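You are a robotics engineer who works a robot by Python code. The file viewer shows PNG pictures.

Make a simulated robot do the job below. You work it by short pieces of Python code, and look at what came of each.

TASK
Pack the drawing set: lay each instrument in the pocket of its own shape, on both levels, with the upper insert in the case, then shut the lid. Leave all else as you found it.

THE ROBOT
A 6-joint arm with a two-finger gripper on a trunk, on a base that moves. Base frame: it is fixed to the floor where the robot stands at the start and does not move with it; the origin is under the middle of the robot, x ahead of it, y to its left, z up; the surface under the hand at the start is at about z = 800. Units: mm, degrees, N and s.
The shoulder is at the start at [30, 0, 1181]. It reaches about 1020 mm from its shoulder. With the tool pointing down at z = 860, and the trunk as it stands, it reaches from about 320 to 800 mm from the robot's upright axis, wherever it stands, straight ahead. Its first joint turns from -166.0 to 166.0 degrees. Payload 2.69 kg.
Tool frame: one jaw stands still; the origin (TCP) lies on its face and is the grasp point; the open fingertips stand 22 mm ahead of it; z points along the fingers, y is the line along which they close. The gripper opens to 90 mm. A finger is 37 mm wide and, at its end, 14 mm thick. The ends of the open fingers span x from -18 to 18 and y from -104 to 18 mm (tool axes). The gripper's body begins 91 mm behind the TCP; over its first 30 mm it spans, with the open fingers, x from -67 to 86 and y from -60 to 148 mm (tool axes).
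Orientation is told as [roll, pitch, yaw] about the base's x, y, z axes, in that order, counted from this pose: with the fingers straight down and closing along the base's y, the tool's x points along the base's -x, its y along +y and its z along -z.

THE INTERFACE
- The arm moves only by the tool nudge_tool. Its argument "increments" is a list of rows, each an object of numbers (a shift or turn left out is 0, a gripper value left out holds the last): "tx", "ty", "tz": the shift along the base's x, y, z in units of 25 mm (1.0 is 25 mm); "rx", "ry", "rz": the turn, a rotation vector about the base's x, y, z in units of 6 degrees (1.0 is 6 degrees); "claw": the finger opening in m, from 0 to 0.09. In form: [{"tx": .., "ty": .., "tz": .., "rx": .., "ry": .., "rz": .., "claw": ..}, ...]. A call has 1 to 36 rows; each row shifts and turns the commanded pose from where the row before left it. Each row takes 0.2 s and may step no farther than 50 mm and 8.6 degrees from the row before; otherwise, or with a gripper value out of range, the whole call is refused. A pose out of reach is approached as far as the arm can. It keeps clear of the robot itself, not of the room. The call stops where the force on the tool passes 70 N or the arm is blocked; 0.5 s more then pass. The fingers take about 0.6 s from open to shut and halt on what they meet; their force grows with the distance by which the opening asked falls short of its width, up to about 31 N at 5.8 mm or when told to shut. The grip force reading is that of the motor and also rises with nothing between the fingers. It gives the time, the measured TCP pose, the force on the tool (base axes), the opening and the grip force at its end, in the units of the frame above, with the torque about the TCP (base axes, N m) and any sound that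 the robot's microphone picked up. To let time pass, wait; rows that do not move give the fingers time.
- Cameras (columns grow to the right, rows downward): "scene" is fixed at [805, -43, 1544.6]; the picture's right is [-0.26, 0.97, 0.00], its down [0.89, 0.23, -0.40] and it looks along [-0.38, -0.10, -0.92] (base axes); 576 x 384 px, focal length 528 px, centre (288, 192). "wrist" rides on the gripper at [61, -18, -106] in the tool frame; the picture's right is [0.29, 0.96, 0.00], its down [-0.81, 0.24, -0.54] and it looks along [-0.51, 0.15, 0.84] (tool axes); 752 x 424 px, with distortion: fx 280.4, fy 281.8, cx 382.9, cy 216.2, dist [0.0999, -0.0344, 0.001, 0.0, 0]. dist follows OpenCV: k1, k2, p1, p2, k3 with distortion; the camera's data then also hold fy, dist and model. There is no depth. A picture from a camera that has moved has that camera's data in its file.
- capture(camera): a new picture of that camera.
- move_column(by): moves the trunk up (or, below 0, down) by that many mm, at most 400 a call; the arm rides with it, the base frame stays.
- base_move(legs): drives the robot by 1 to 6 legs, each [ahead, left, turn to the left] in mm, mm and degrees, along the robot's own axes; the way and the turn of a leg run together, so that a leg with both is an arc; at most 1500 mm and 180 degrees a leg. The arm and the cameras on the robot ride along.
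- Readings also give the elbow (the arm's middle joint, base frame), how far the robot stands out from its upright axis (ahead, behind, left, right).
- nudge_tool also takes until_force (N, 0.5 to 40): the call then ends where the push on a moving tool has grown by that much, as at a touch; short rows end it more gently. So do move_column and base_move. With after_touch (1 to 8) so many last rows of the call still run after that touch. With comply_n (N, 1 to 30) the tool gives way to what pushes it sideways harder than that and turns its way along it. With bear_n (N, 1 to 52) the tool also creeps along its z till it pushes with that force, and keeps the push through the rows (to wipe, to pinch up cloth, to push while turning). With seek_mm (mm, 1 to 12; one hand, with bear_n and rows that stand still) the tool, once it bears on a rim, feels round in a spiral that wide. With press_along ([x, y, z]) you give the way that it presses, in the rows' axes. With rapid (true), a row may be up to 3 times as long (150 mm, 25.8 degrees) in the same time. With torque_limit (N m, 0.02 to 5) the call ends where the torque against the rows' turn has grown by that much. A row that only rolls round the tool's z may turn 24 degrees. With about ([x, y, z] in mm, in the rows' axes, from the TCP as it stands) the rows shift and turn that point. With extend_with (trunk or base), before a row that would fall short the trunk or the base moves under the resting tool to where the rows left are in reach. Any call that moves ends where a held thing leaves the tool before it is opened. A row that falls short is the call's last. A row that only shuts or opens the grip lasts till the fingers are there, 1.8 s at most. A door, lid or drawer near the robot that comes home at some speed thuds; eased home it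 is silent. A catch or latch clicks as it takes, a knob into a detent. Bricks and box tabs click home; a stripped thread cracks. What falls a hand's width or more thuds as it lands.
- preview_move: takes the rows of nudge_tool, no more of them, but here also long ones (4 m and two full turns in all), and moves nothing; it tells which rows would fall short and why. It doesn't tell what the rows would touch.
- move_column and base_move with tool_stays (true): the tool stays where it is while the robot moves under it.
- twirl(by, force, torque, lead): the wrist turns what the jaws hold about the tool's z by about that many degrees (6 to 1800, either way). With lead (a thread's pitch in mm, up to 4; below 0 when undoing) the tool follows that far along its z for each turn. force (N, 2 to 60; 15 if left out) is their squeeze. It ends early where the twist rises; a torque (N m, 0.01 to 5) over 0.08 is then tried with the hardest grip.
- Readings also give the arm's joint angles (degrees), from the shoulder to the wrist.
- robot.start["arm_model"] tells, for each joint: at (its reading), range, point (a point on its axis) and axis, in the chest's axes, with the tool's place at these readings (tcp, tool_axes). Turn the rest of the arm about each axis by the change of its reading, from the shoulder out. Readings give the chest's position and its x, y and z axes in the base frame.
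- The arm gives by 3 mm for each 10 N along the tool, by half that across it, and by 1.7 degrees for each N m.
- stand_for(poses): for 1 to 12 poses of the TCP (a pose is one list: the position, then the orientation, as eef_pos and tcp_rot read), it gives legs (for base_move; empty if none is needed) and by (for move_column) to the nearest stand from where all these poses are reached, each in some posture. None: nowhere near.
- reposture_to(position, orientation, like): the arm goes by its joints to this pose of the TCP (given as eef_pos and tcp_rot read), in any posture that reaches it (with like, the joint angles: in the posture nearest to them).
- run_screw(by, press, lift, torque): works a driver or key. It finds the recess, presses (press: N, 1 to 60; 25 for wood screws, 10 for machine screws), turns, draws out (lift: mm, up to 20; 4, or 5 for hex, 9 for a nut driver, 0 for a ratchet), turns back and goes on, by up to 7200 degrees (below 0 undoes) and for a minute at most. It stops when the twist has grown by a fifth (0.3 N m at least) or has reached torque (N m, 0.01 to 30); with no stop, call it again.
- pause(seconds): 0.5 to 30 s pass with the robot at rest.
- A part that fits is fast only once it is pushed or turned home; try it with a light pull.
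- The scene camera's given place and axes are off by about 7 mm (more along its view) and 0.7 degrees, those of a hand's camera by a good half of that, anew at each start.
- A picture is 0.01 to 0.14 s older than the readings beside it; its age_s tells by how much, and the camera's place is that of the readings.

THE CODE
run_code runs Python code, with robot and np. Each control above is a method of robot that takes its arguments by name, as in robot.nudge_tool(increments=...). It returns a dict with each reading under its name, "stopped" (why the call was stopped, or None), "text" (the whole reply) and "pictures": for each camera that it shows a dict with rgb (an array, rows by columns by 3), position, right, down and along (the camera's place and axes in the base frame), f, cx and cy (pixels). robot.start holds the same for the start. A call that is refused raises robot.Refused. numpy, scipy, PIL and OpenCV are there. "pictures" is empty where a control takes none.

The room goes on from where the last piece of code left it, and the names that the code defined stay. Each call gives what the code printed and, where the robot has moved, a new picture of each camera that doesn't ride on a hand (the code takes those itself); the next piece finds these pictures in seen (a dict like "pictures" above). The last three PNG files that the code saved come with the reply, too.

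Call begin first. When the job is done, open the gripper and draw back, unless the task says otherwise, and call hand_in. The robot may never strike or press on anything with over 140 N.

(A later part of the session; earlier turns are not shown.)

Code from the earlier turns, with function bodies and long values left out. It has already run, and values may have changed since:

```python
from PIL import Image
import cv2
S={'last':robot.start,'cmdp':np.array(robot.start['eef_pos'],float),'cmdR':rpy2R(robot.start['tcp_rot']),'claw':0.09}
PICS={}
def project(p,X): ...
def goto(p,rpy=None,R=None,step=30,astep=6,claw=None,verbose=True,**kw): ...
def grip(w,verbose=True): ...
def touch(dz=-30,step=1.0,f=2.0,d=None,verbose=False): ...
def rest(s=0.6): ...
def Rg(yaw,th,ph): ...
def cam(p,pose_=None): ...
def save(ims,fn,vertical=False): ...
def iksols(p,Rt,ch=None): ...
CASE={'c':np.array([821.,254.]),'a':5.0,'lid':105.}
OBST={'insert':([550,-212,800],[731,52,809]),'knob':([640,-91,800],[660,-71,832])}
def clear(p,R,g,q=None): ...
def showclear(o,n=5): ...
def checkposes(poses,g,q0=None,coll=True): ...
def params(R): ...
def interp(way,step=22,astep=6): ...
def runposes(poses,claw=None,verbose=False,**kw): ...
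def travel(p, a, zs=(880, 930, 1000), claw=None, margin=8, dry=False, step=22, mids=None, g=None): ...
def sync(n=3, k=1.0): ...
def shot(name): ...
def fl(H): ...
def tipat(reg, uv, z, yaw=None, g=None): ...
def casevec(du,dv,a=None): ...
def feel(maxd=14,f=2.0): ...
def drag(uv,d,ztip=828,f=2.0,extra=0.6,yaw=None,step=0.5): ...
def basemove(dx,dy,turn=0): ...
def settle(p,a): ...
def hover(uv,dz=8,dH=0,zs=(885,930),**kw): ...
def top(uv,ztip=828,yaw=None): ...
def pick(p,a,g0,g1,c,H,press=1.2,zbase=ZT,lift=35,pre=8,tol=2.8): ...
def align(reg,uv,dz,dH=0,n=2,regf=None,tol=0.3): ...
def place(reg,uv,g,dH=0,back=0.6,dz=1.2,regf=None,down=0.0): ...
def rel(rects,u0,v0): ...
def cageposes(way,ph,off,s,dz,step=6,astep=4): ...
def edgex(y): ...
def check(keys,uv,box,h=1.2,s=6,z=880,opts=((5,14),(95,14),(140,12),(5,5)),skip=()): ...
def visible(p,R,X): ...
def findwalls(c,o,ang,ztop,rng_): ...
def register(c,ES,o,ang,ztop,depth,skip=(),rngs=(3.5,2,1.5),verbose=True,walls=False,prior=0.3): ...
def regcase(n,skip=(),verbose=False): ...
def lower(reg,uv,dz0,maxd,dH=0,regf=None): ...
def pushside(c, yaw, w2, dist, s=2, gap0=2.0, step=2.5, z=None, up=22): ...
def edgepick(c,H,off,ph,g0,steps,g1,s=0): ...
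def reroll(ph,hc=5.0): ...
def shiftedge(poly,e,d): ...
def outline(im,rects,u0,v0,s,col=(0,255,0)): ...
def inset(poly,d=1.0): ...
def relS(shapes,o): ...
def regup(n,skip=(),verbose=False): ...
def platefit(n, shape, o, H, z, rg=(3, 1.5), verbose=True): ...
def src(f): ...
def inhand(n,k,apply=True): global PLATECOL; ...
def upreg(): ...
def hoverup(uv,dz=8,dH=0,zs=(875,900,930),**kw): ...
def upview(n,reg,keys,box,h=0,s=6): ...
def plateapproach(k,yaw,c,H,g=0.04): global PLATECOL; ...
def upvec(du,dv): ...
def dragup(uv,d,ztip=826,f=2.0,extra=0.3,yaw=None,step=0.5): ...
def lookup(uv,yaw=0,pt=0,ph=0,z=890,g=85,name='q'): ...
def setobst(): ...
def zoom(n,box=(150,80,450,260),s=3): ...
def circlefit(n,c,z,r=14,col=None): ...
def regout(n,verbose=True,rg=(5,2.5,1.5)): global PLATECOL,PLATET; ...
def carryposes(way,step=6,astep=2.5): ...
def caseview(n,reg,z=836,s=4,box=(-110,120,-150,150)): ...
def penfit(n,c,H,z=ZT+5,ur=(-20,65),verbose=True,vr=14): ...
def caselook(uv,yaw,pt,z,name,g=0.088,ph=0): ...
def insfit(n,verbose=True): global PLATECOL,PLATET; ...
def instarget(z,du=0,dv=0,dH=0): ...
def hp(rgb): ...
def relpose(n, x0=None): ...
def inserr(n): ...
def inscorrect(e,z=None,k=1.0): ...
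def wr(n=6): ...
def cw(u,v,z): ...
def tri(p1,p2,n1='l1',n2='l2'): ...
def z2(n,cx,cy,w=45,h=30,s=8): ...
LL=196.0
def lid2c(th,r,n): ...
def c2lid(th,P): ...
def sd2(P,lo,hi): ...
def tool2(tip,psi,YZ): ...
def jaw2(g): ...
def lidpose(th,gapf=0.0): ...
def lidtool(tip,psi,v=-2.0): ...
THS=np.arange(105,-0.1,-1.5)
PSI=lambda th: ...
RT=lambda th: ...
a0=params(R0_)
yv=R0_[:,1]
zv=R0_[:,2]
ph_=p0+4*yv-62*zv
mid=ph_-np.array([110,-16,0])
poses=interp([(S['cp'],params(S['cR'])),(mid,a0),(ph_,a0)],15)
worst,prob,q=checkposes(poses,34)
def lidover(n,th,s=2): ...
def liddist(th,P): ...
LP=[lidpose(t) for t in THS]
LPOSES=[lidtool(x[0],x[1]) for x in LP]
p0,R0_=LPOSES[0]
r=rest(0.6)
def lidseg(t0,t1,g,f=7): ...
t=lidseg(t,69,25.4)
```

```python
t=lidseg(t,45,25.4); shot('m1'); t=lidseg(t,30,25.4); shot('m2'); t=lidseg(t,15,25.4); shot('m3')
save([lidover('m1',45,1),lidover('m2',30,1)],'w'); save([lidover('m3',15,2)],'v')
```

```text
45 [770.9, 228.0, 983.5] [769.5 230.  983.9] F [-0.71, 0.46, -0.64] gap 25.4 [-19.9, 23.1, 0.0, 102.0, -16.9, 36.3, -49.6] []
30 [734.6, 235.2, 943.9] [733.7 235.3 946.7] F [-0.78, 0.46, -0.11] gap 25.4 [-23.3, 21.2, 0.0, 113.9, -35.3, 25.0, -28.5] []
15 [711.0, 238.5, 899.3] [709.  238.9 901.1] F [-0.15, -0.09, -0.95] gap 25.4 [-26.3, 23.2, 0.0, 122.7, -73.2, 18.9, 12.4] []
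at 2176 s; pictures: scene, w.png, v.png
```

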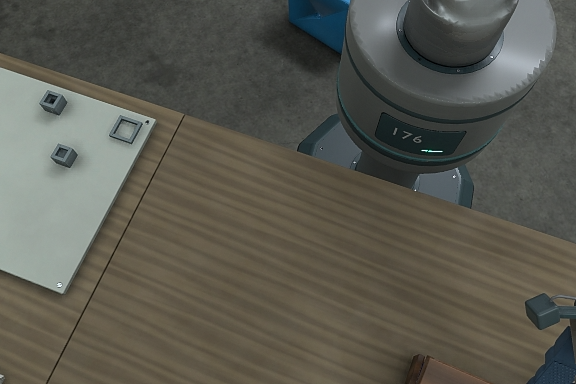

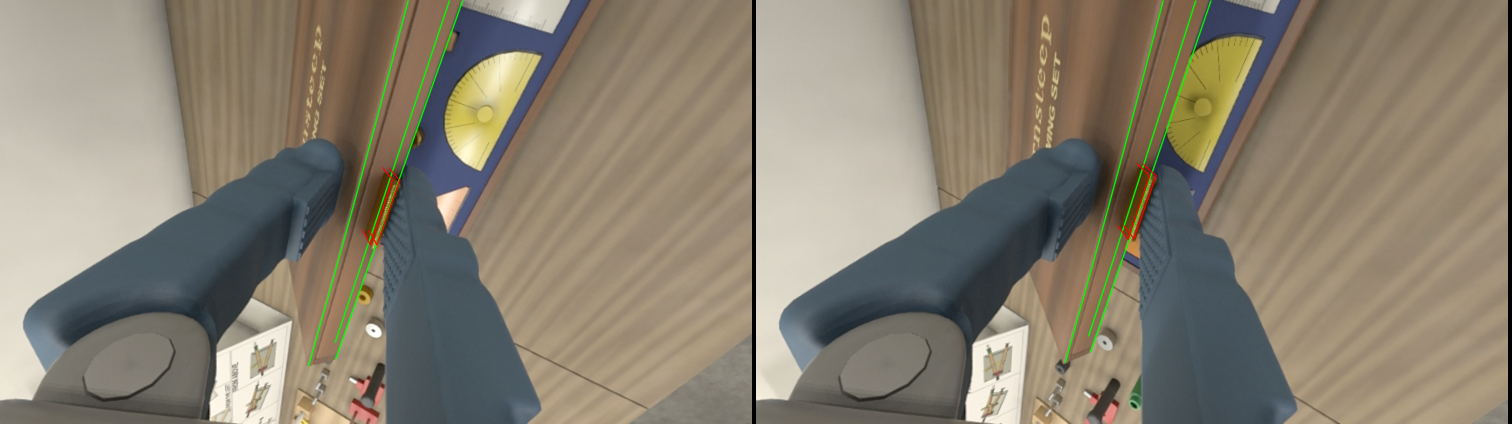

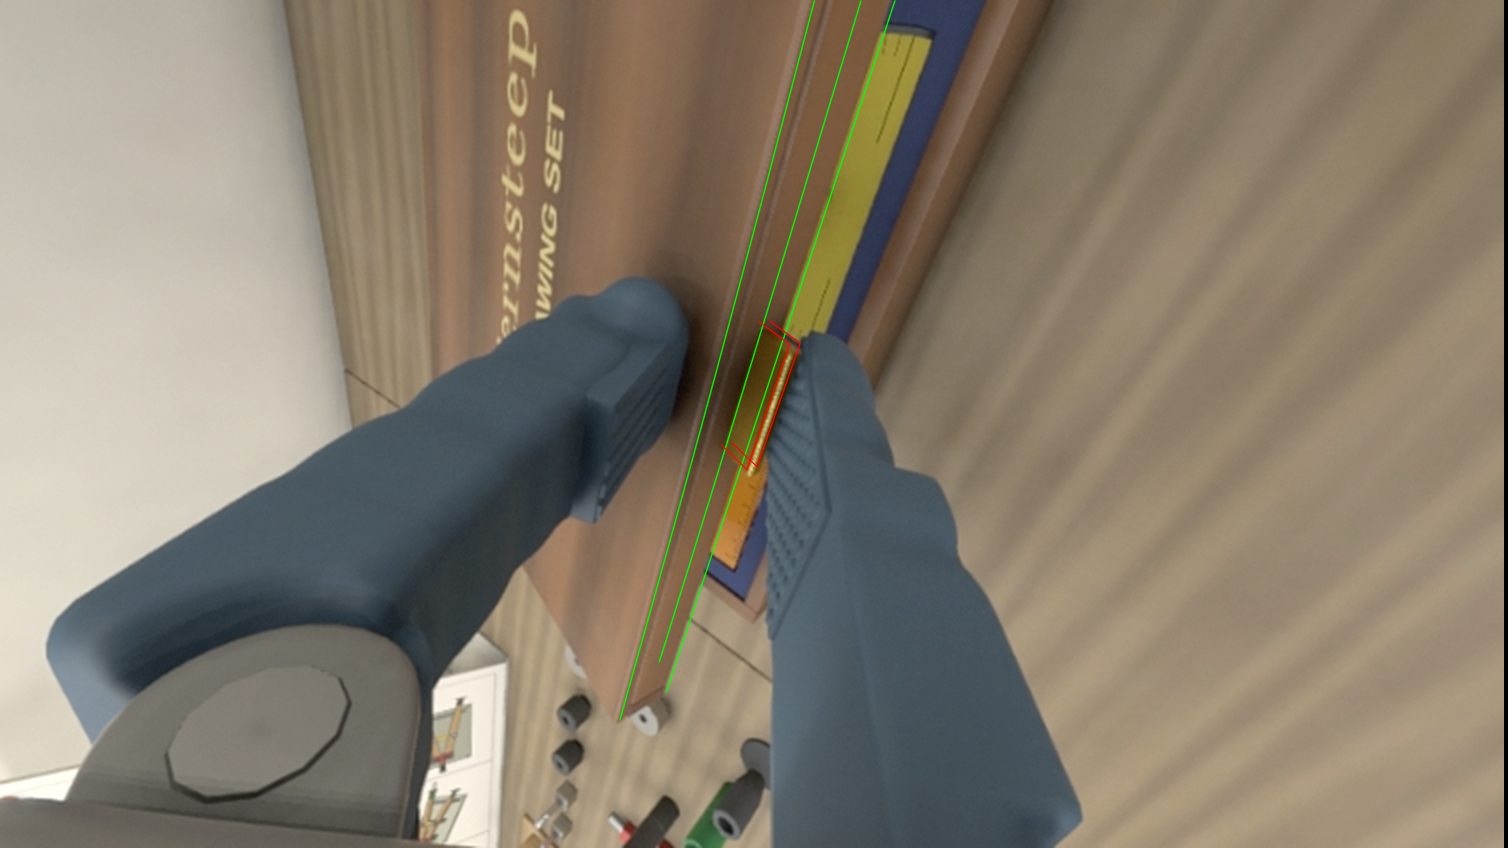

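```python
grip(31,False)
fine=[]
for th in np.arange(14,-0.01,-0.5):
    x=lidpose(th); tip=x[0]+np.array([-0.8*min(1,(15-th)/6),0]); fine.append(lidtool(tip,x[1]))
r=runposes(fine[:20],until_force=5); r=rest(0.6); print(r['eef_pos'],fine[19][0].round(1),r['mean force']); shot('m1')
sub=[]
for (pa,Ra),(pb,Rb) in zip(fine[19:-1],fine[20:]): sub+= [((pa+pb)/2,Rb),(pb,Rb)]
r=runposes(sub,until_force=5); print([l for l in r['text'].split('\n') if 'sound' in l.lower()]); r=rest(0.6); print(r['eef_pos'],fine[-1][0].round(1),r['mean force']); shot('m2')
r=goto(S['cp']-[0,0,4],step=0.7,verbose=False,until_force=4); print(r['text']); r=rest(0.8); print(r['eef_pos'],r['mean force']); shot('m3')
save([lidover('m1',4.5,1),lidover('m2',0,1)],'w'); Image.fromarray(PICS['m3']['rgb']).resize((1504,848),Image.LANCZOS).save('v.png')
```

```text
[701.0, 238.8, 863.7] [700.1 240.2 864. ] [-0.92, 0.43, -0.76]
[]
[700.0, 238.2, 847.8] [699.1 240.4 847.4] [-0.38, 0.34, 2.12]
t: 2187.9
eef_pos: [700.6, 239.8, 846.2]
tcp_rot: [-38.2, -0.1, 81.4]
ft_force: [-0.6, 0.0, 1.4]
torque: [0.01, -0.07, -0.03]
finger_gap: 31.1
grasp_force: 0.7
joint angles: [-28.4, 29.5, 0.0, 127.6, -112.0, 23.7, 54.5]
elbow: [392.6, 175.1, 1367.1]
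joints allow a turn about the tool's z of: [120.0, -220.0]
trunk travel left (down, up): [-100.0, 440.0]
robot x, y, heading: [153.7, 63.2, -0.1]
stands out: [592.0, 270.0, 282.0, 270.0]
chest position: [158.0, 62.1, 1031.4]
chest axes: [[1.0, -0.001, -0.0024], [0.001, 1.0, -0.001], [0.0024, 0.001, 1.0]]
stopped in row 5: the force on the tool changed by as much as was asked; the commanded pose now lies on the row's line, as far along as the tool got
[700.7, 239.7, 846.3] [-0.34, 0.81, 1.6]
at 2189 s; pictures: scene, w.png, v.png
```

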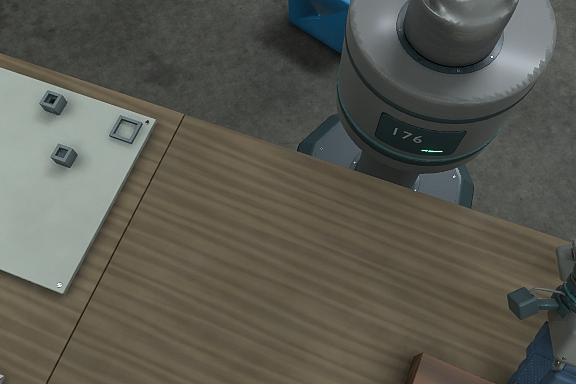

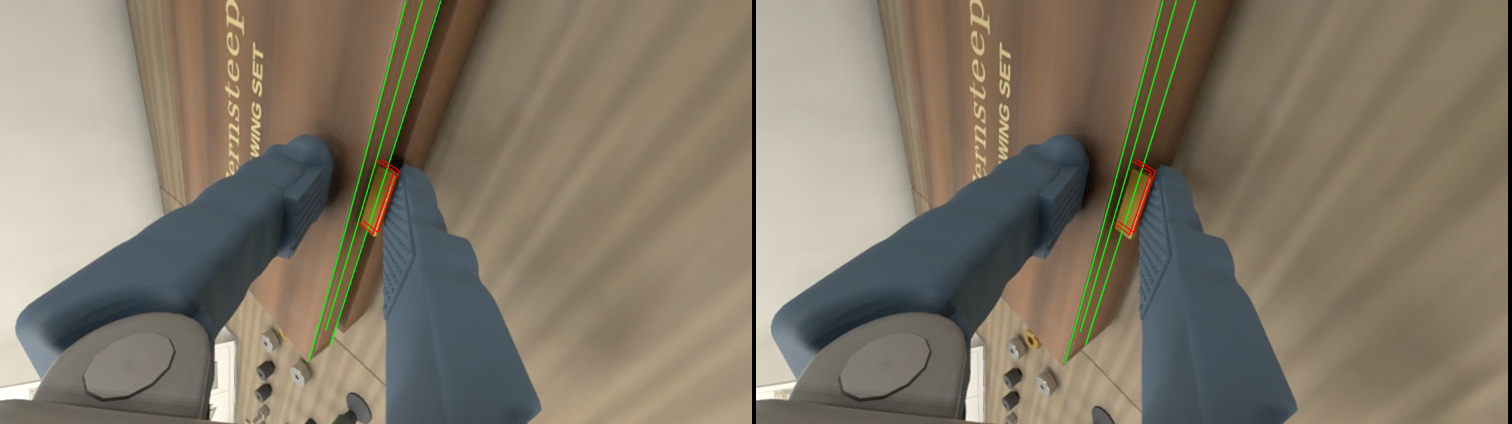

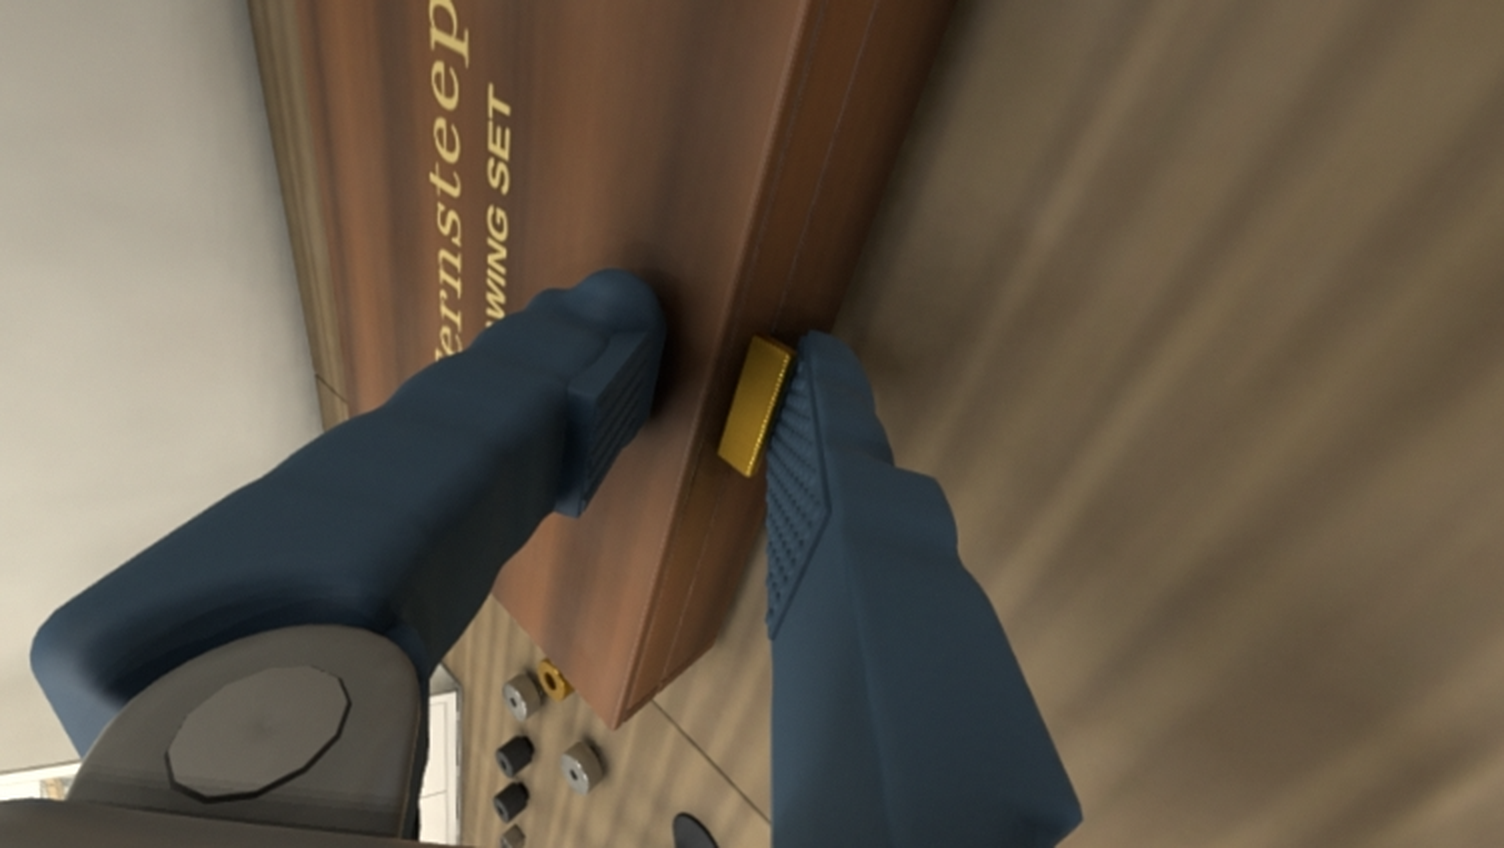

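```python
f_,l_=fl(CASE['a']); d=-0.87*f_+np.array([0,0,0.5])
goto(S['cp']+d*6,step=1,verbose=False); goto(S['cp']+d*34,step=4,verbose=False); r=rest(0.5); print(r['mean force']); CASE['lid']=0.0; OBST.clear()
goto(S['cp']+[0,0,40],step=10,verbose=False); sync(k=0.6); shot('e1')
p=cw(-190,-10,900); a=[CASE['a'],-25,0]; print(showclear(clear(p,Rg(*a),88),3),[q.round(0) for q in iksols(p,Rg(*a))],S['last']['joint angles'])
Image.fromarray(PICS['e1']['rgb']).resize((1504,848),Image.LANCZOS).save('v.png')
try: travel(p,a,claw=0.088,zs=(910,950),dry=True)
except RuntimeError: pass
```

```text
[0.11, -0.06, 0.24]
[(('fix', 'lid'), 61.2), (('fix', 'table'), 73.7), (('fix', 'cnear'), 85.1)] [array([-30.,  17.,   0., 130., -51.,  20.,  84.]), array([-30.,  17.,   0., 130., 129., -20., -96.])] [-31.6, 19.1, 0.0, 131.2, -93.1, 23.4, 36.9]
ok None 910 -90 [-30.  17.   0. 130. -51.  20.  84.] [(('fix', 'lid'), 43.9), (('fix', 'cnear'), 68.3), (('fix', 'cfloor'), 72.2)]
at 2195 s; pictures: scene, v.png
```

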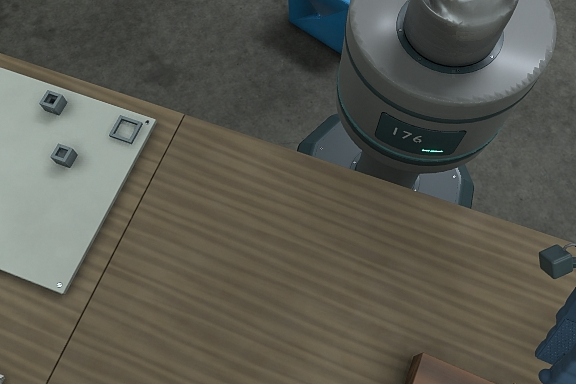

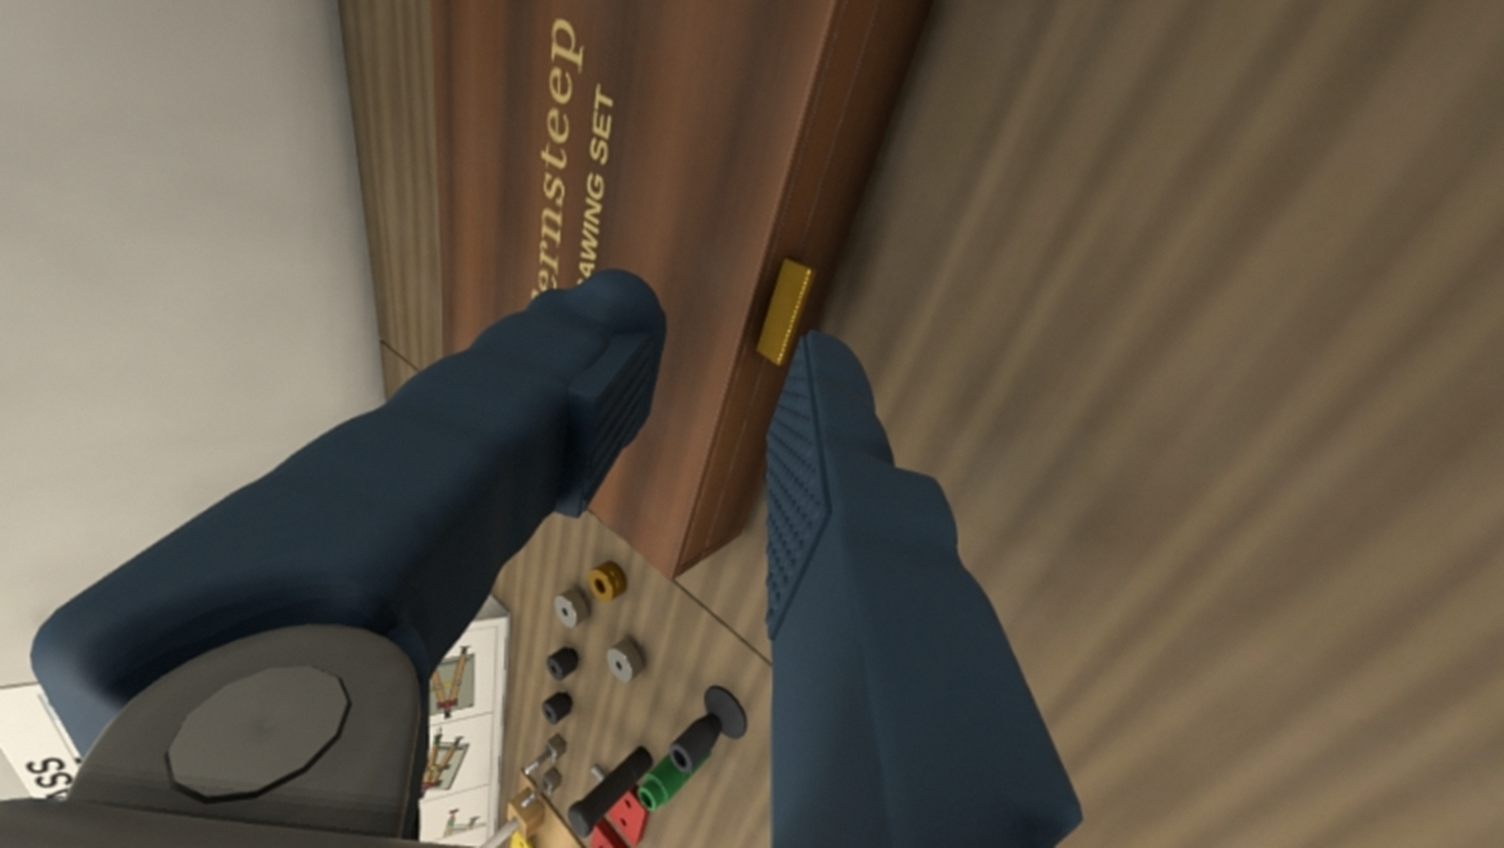

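```python
travel(p,a,claw=0.088,zs=(910,950)); rest(0.6); shot('e2')
travel([640,60,1080],[0,12,0],claw=0.088,zs=(1000,1080)); rest(1.0); shot('e3')
Image.fromarray(np.rot90((255*(PICS['e2']['rgb']/255.)**0.7).astype(np.uint8),2)).resize((1504,848),Image.LANCZOS).save('v.png')
Image.fromarray(np.rot90(PICS['e3']['rgb'],2)).resize((1504,848),Image.LANCZOS).save('w.png')
print(S['last']['eef_pos'],S['last']['finger_gap'])
```

```text
[642.6, 59.5, 1080.6] 87.9
at 2205 s; pictures: scene, v.png, w.png
```

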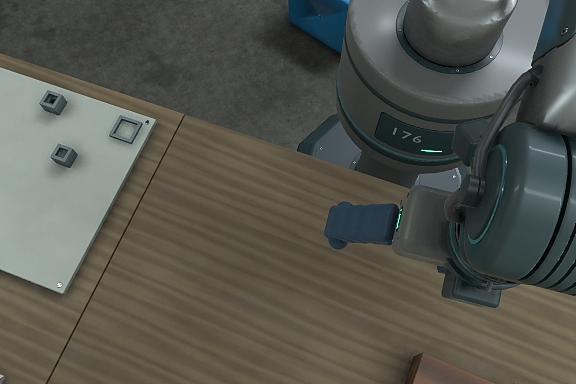

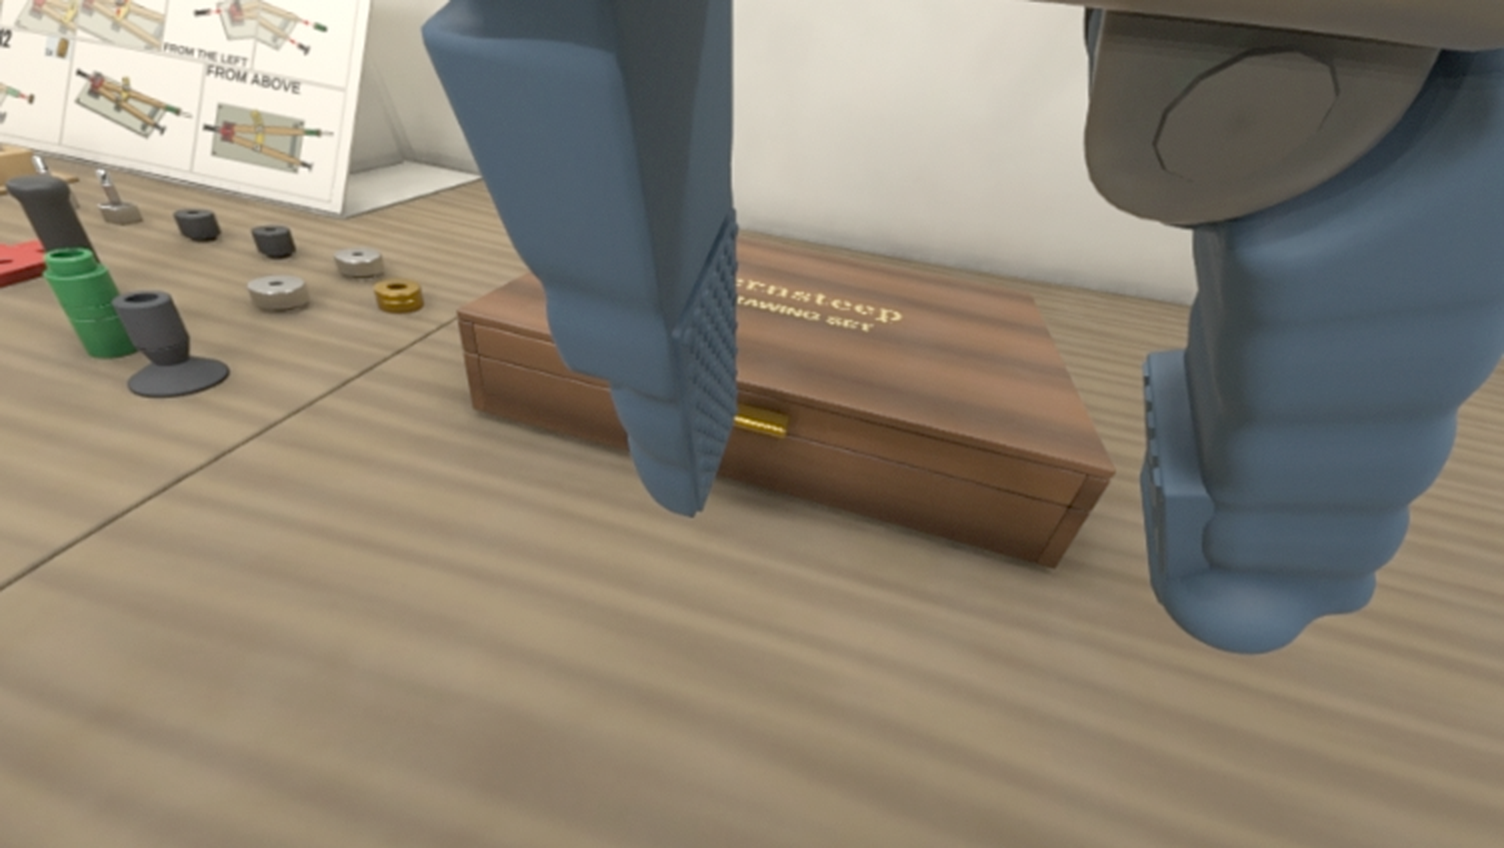

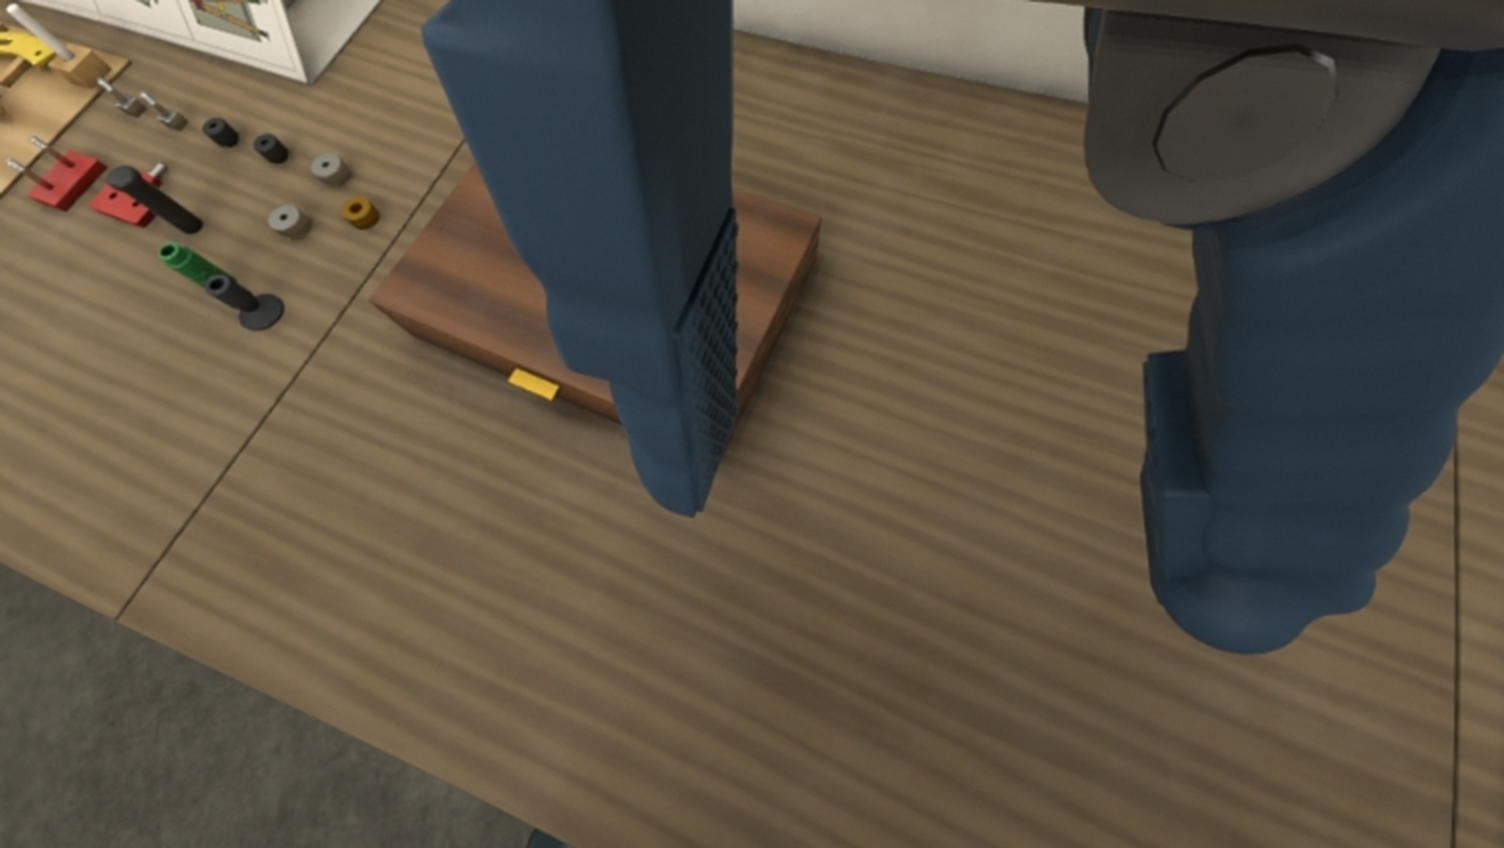

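Request:
hand_in()

```text
Handed in.
```

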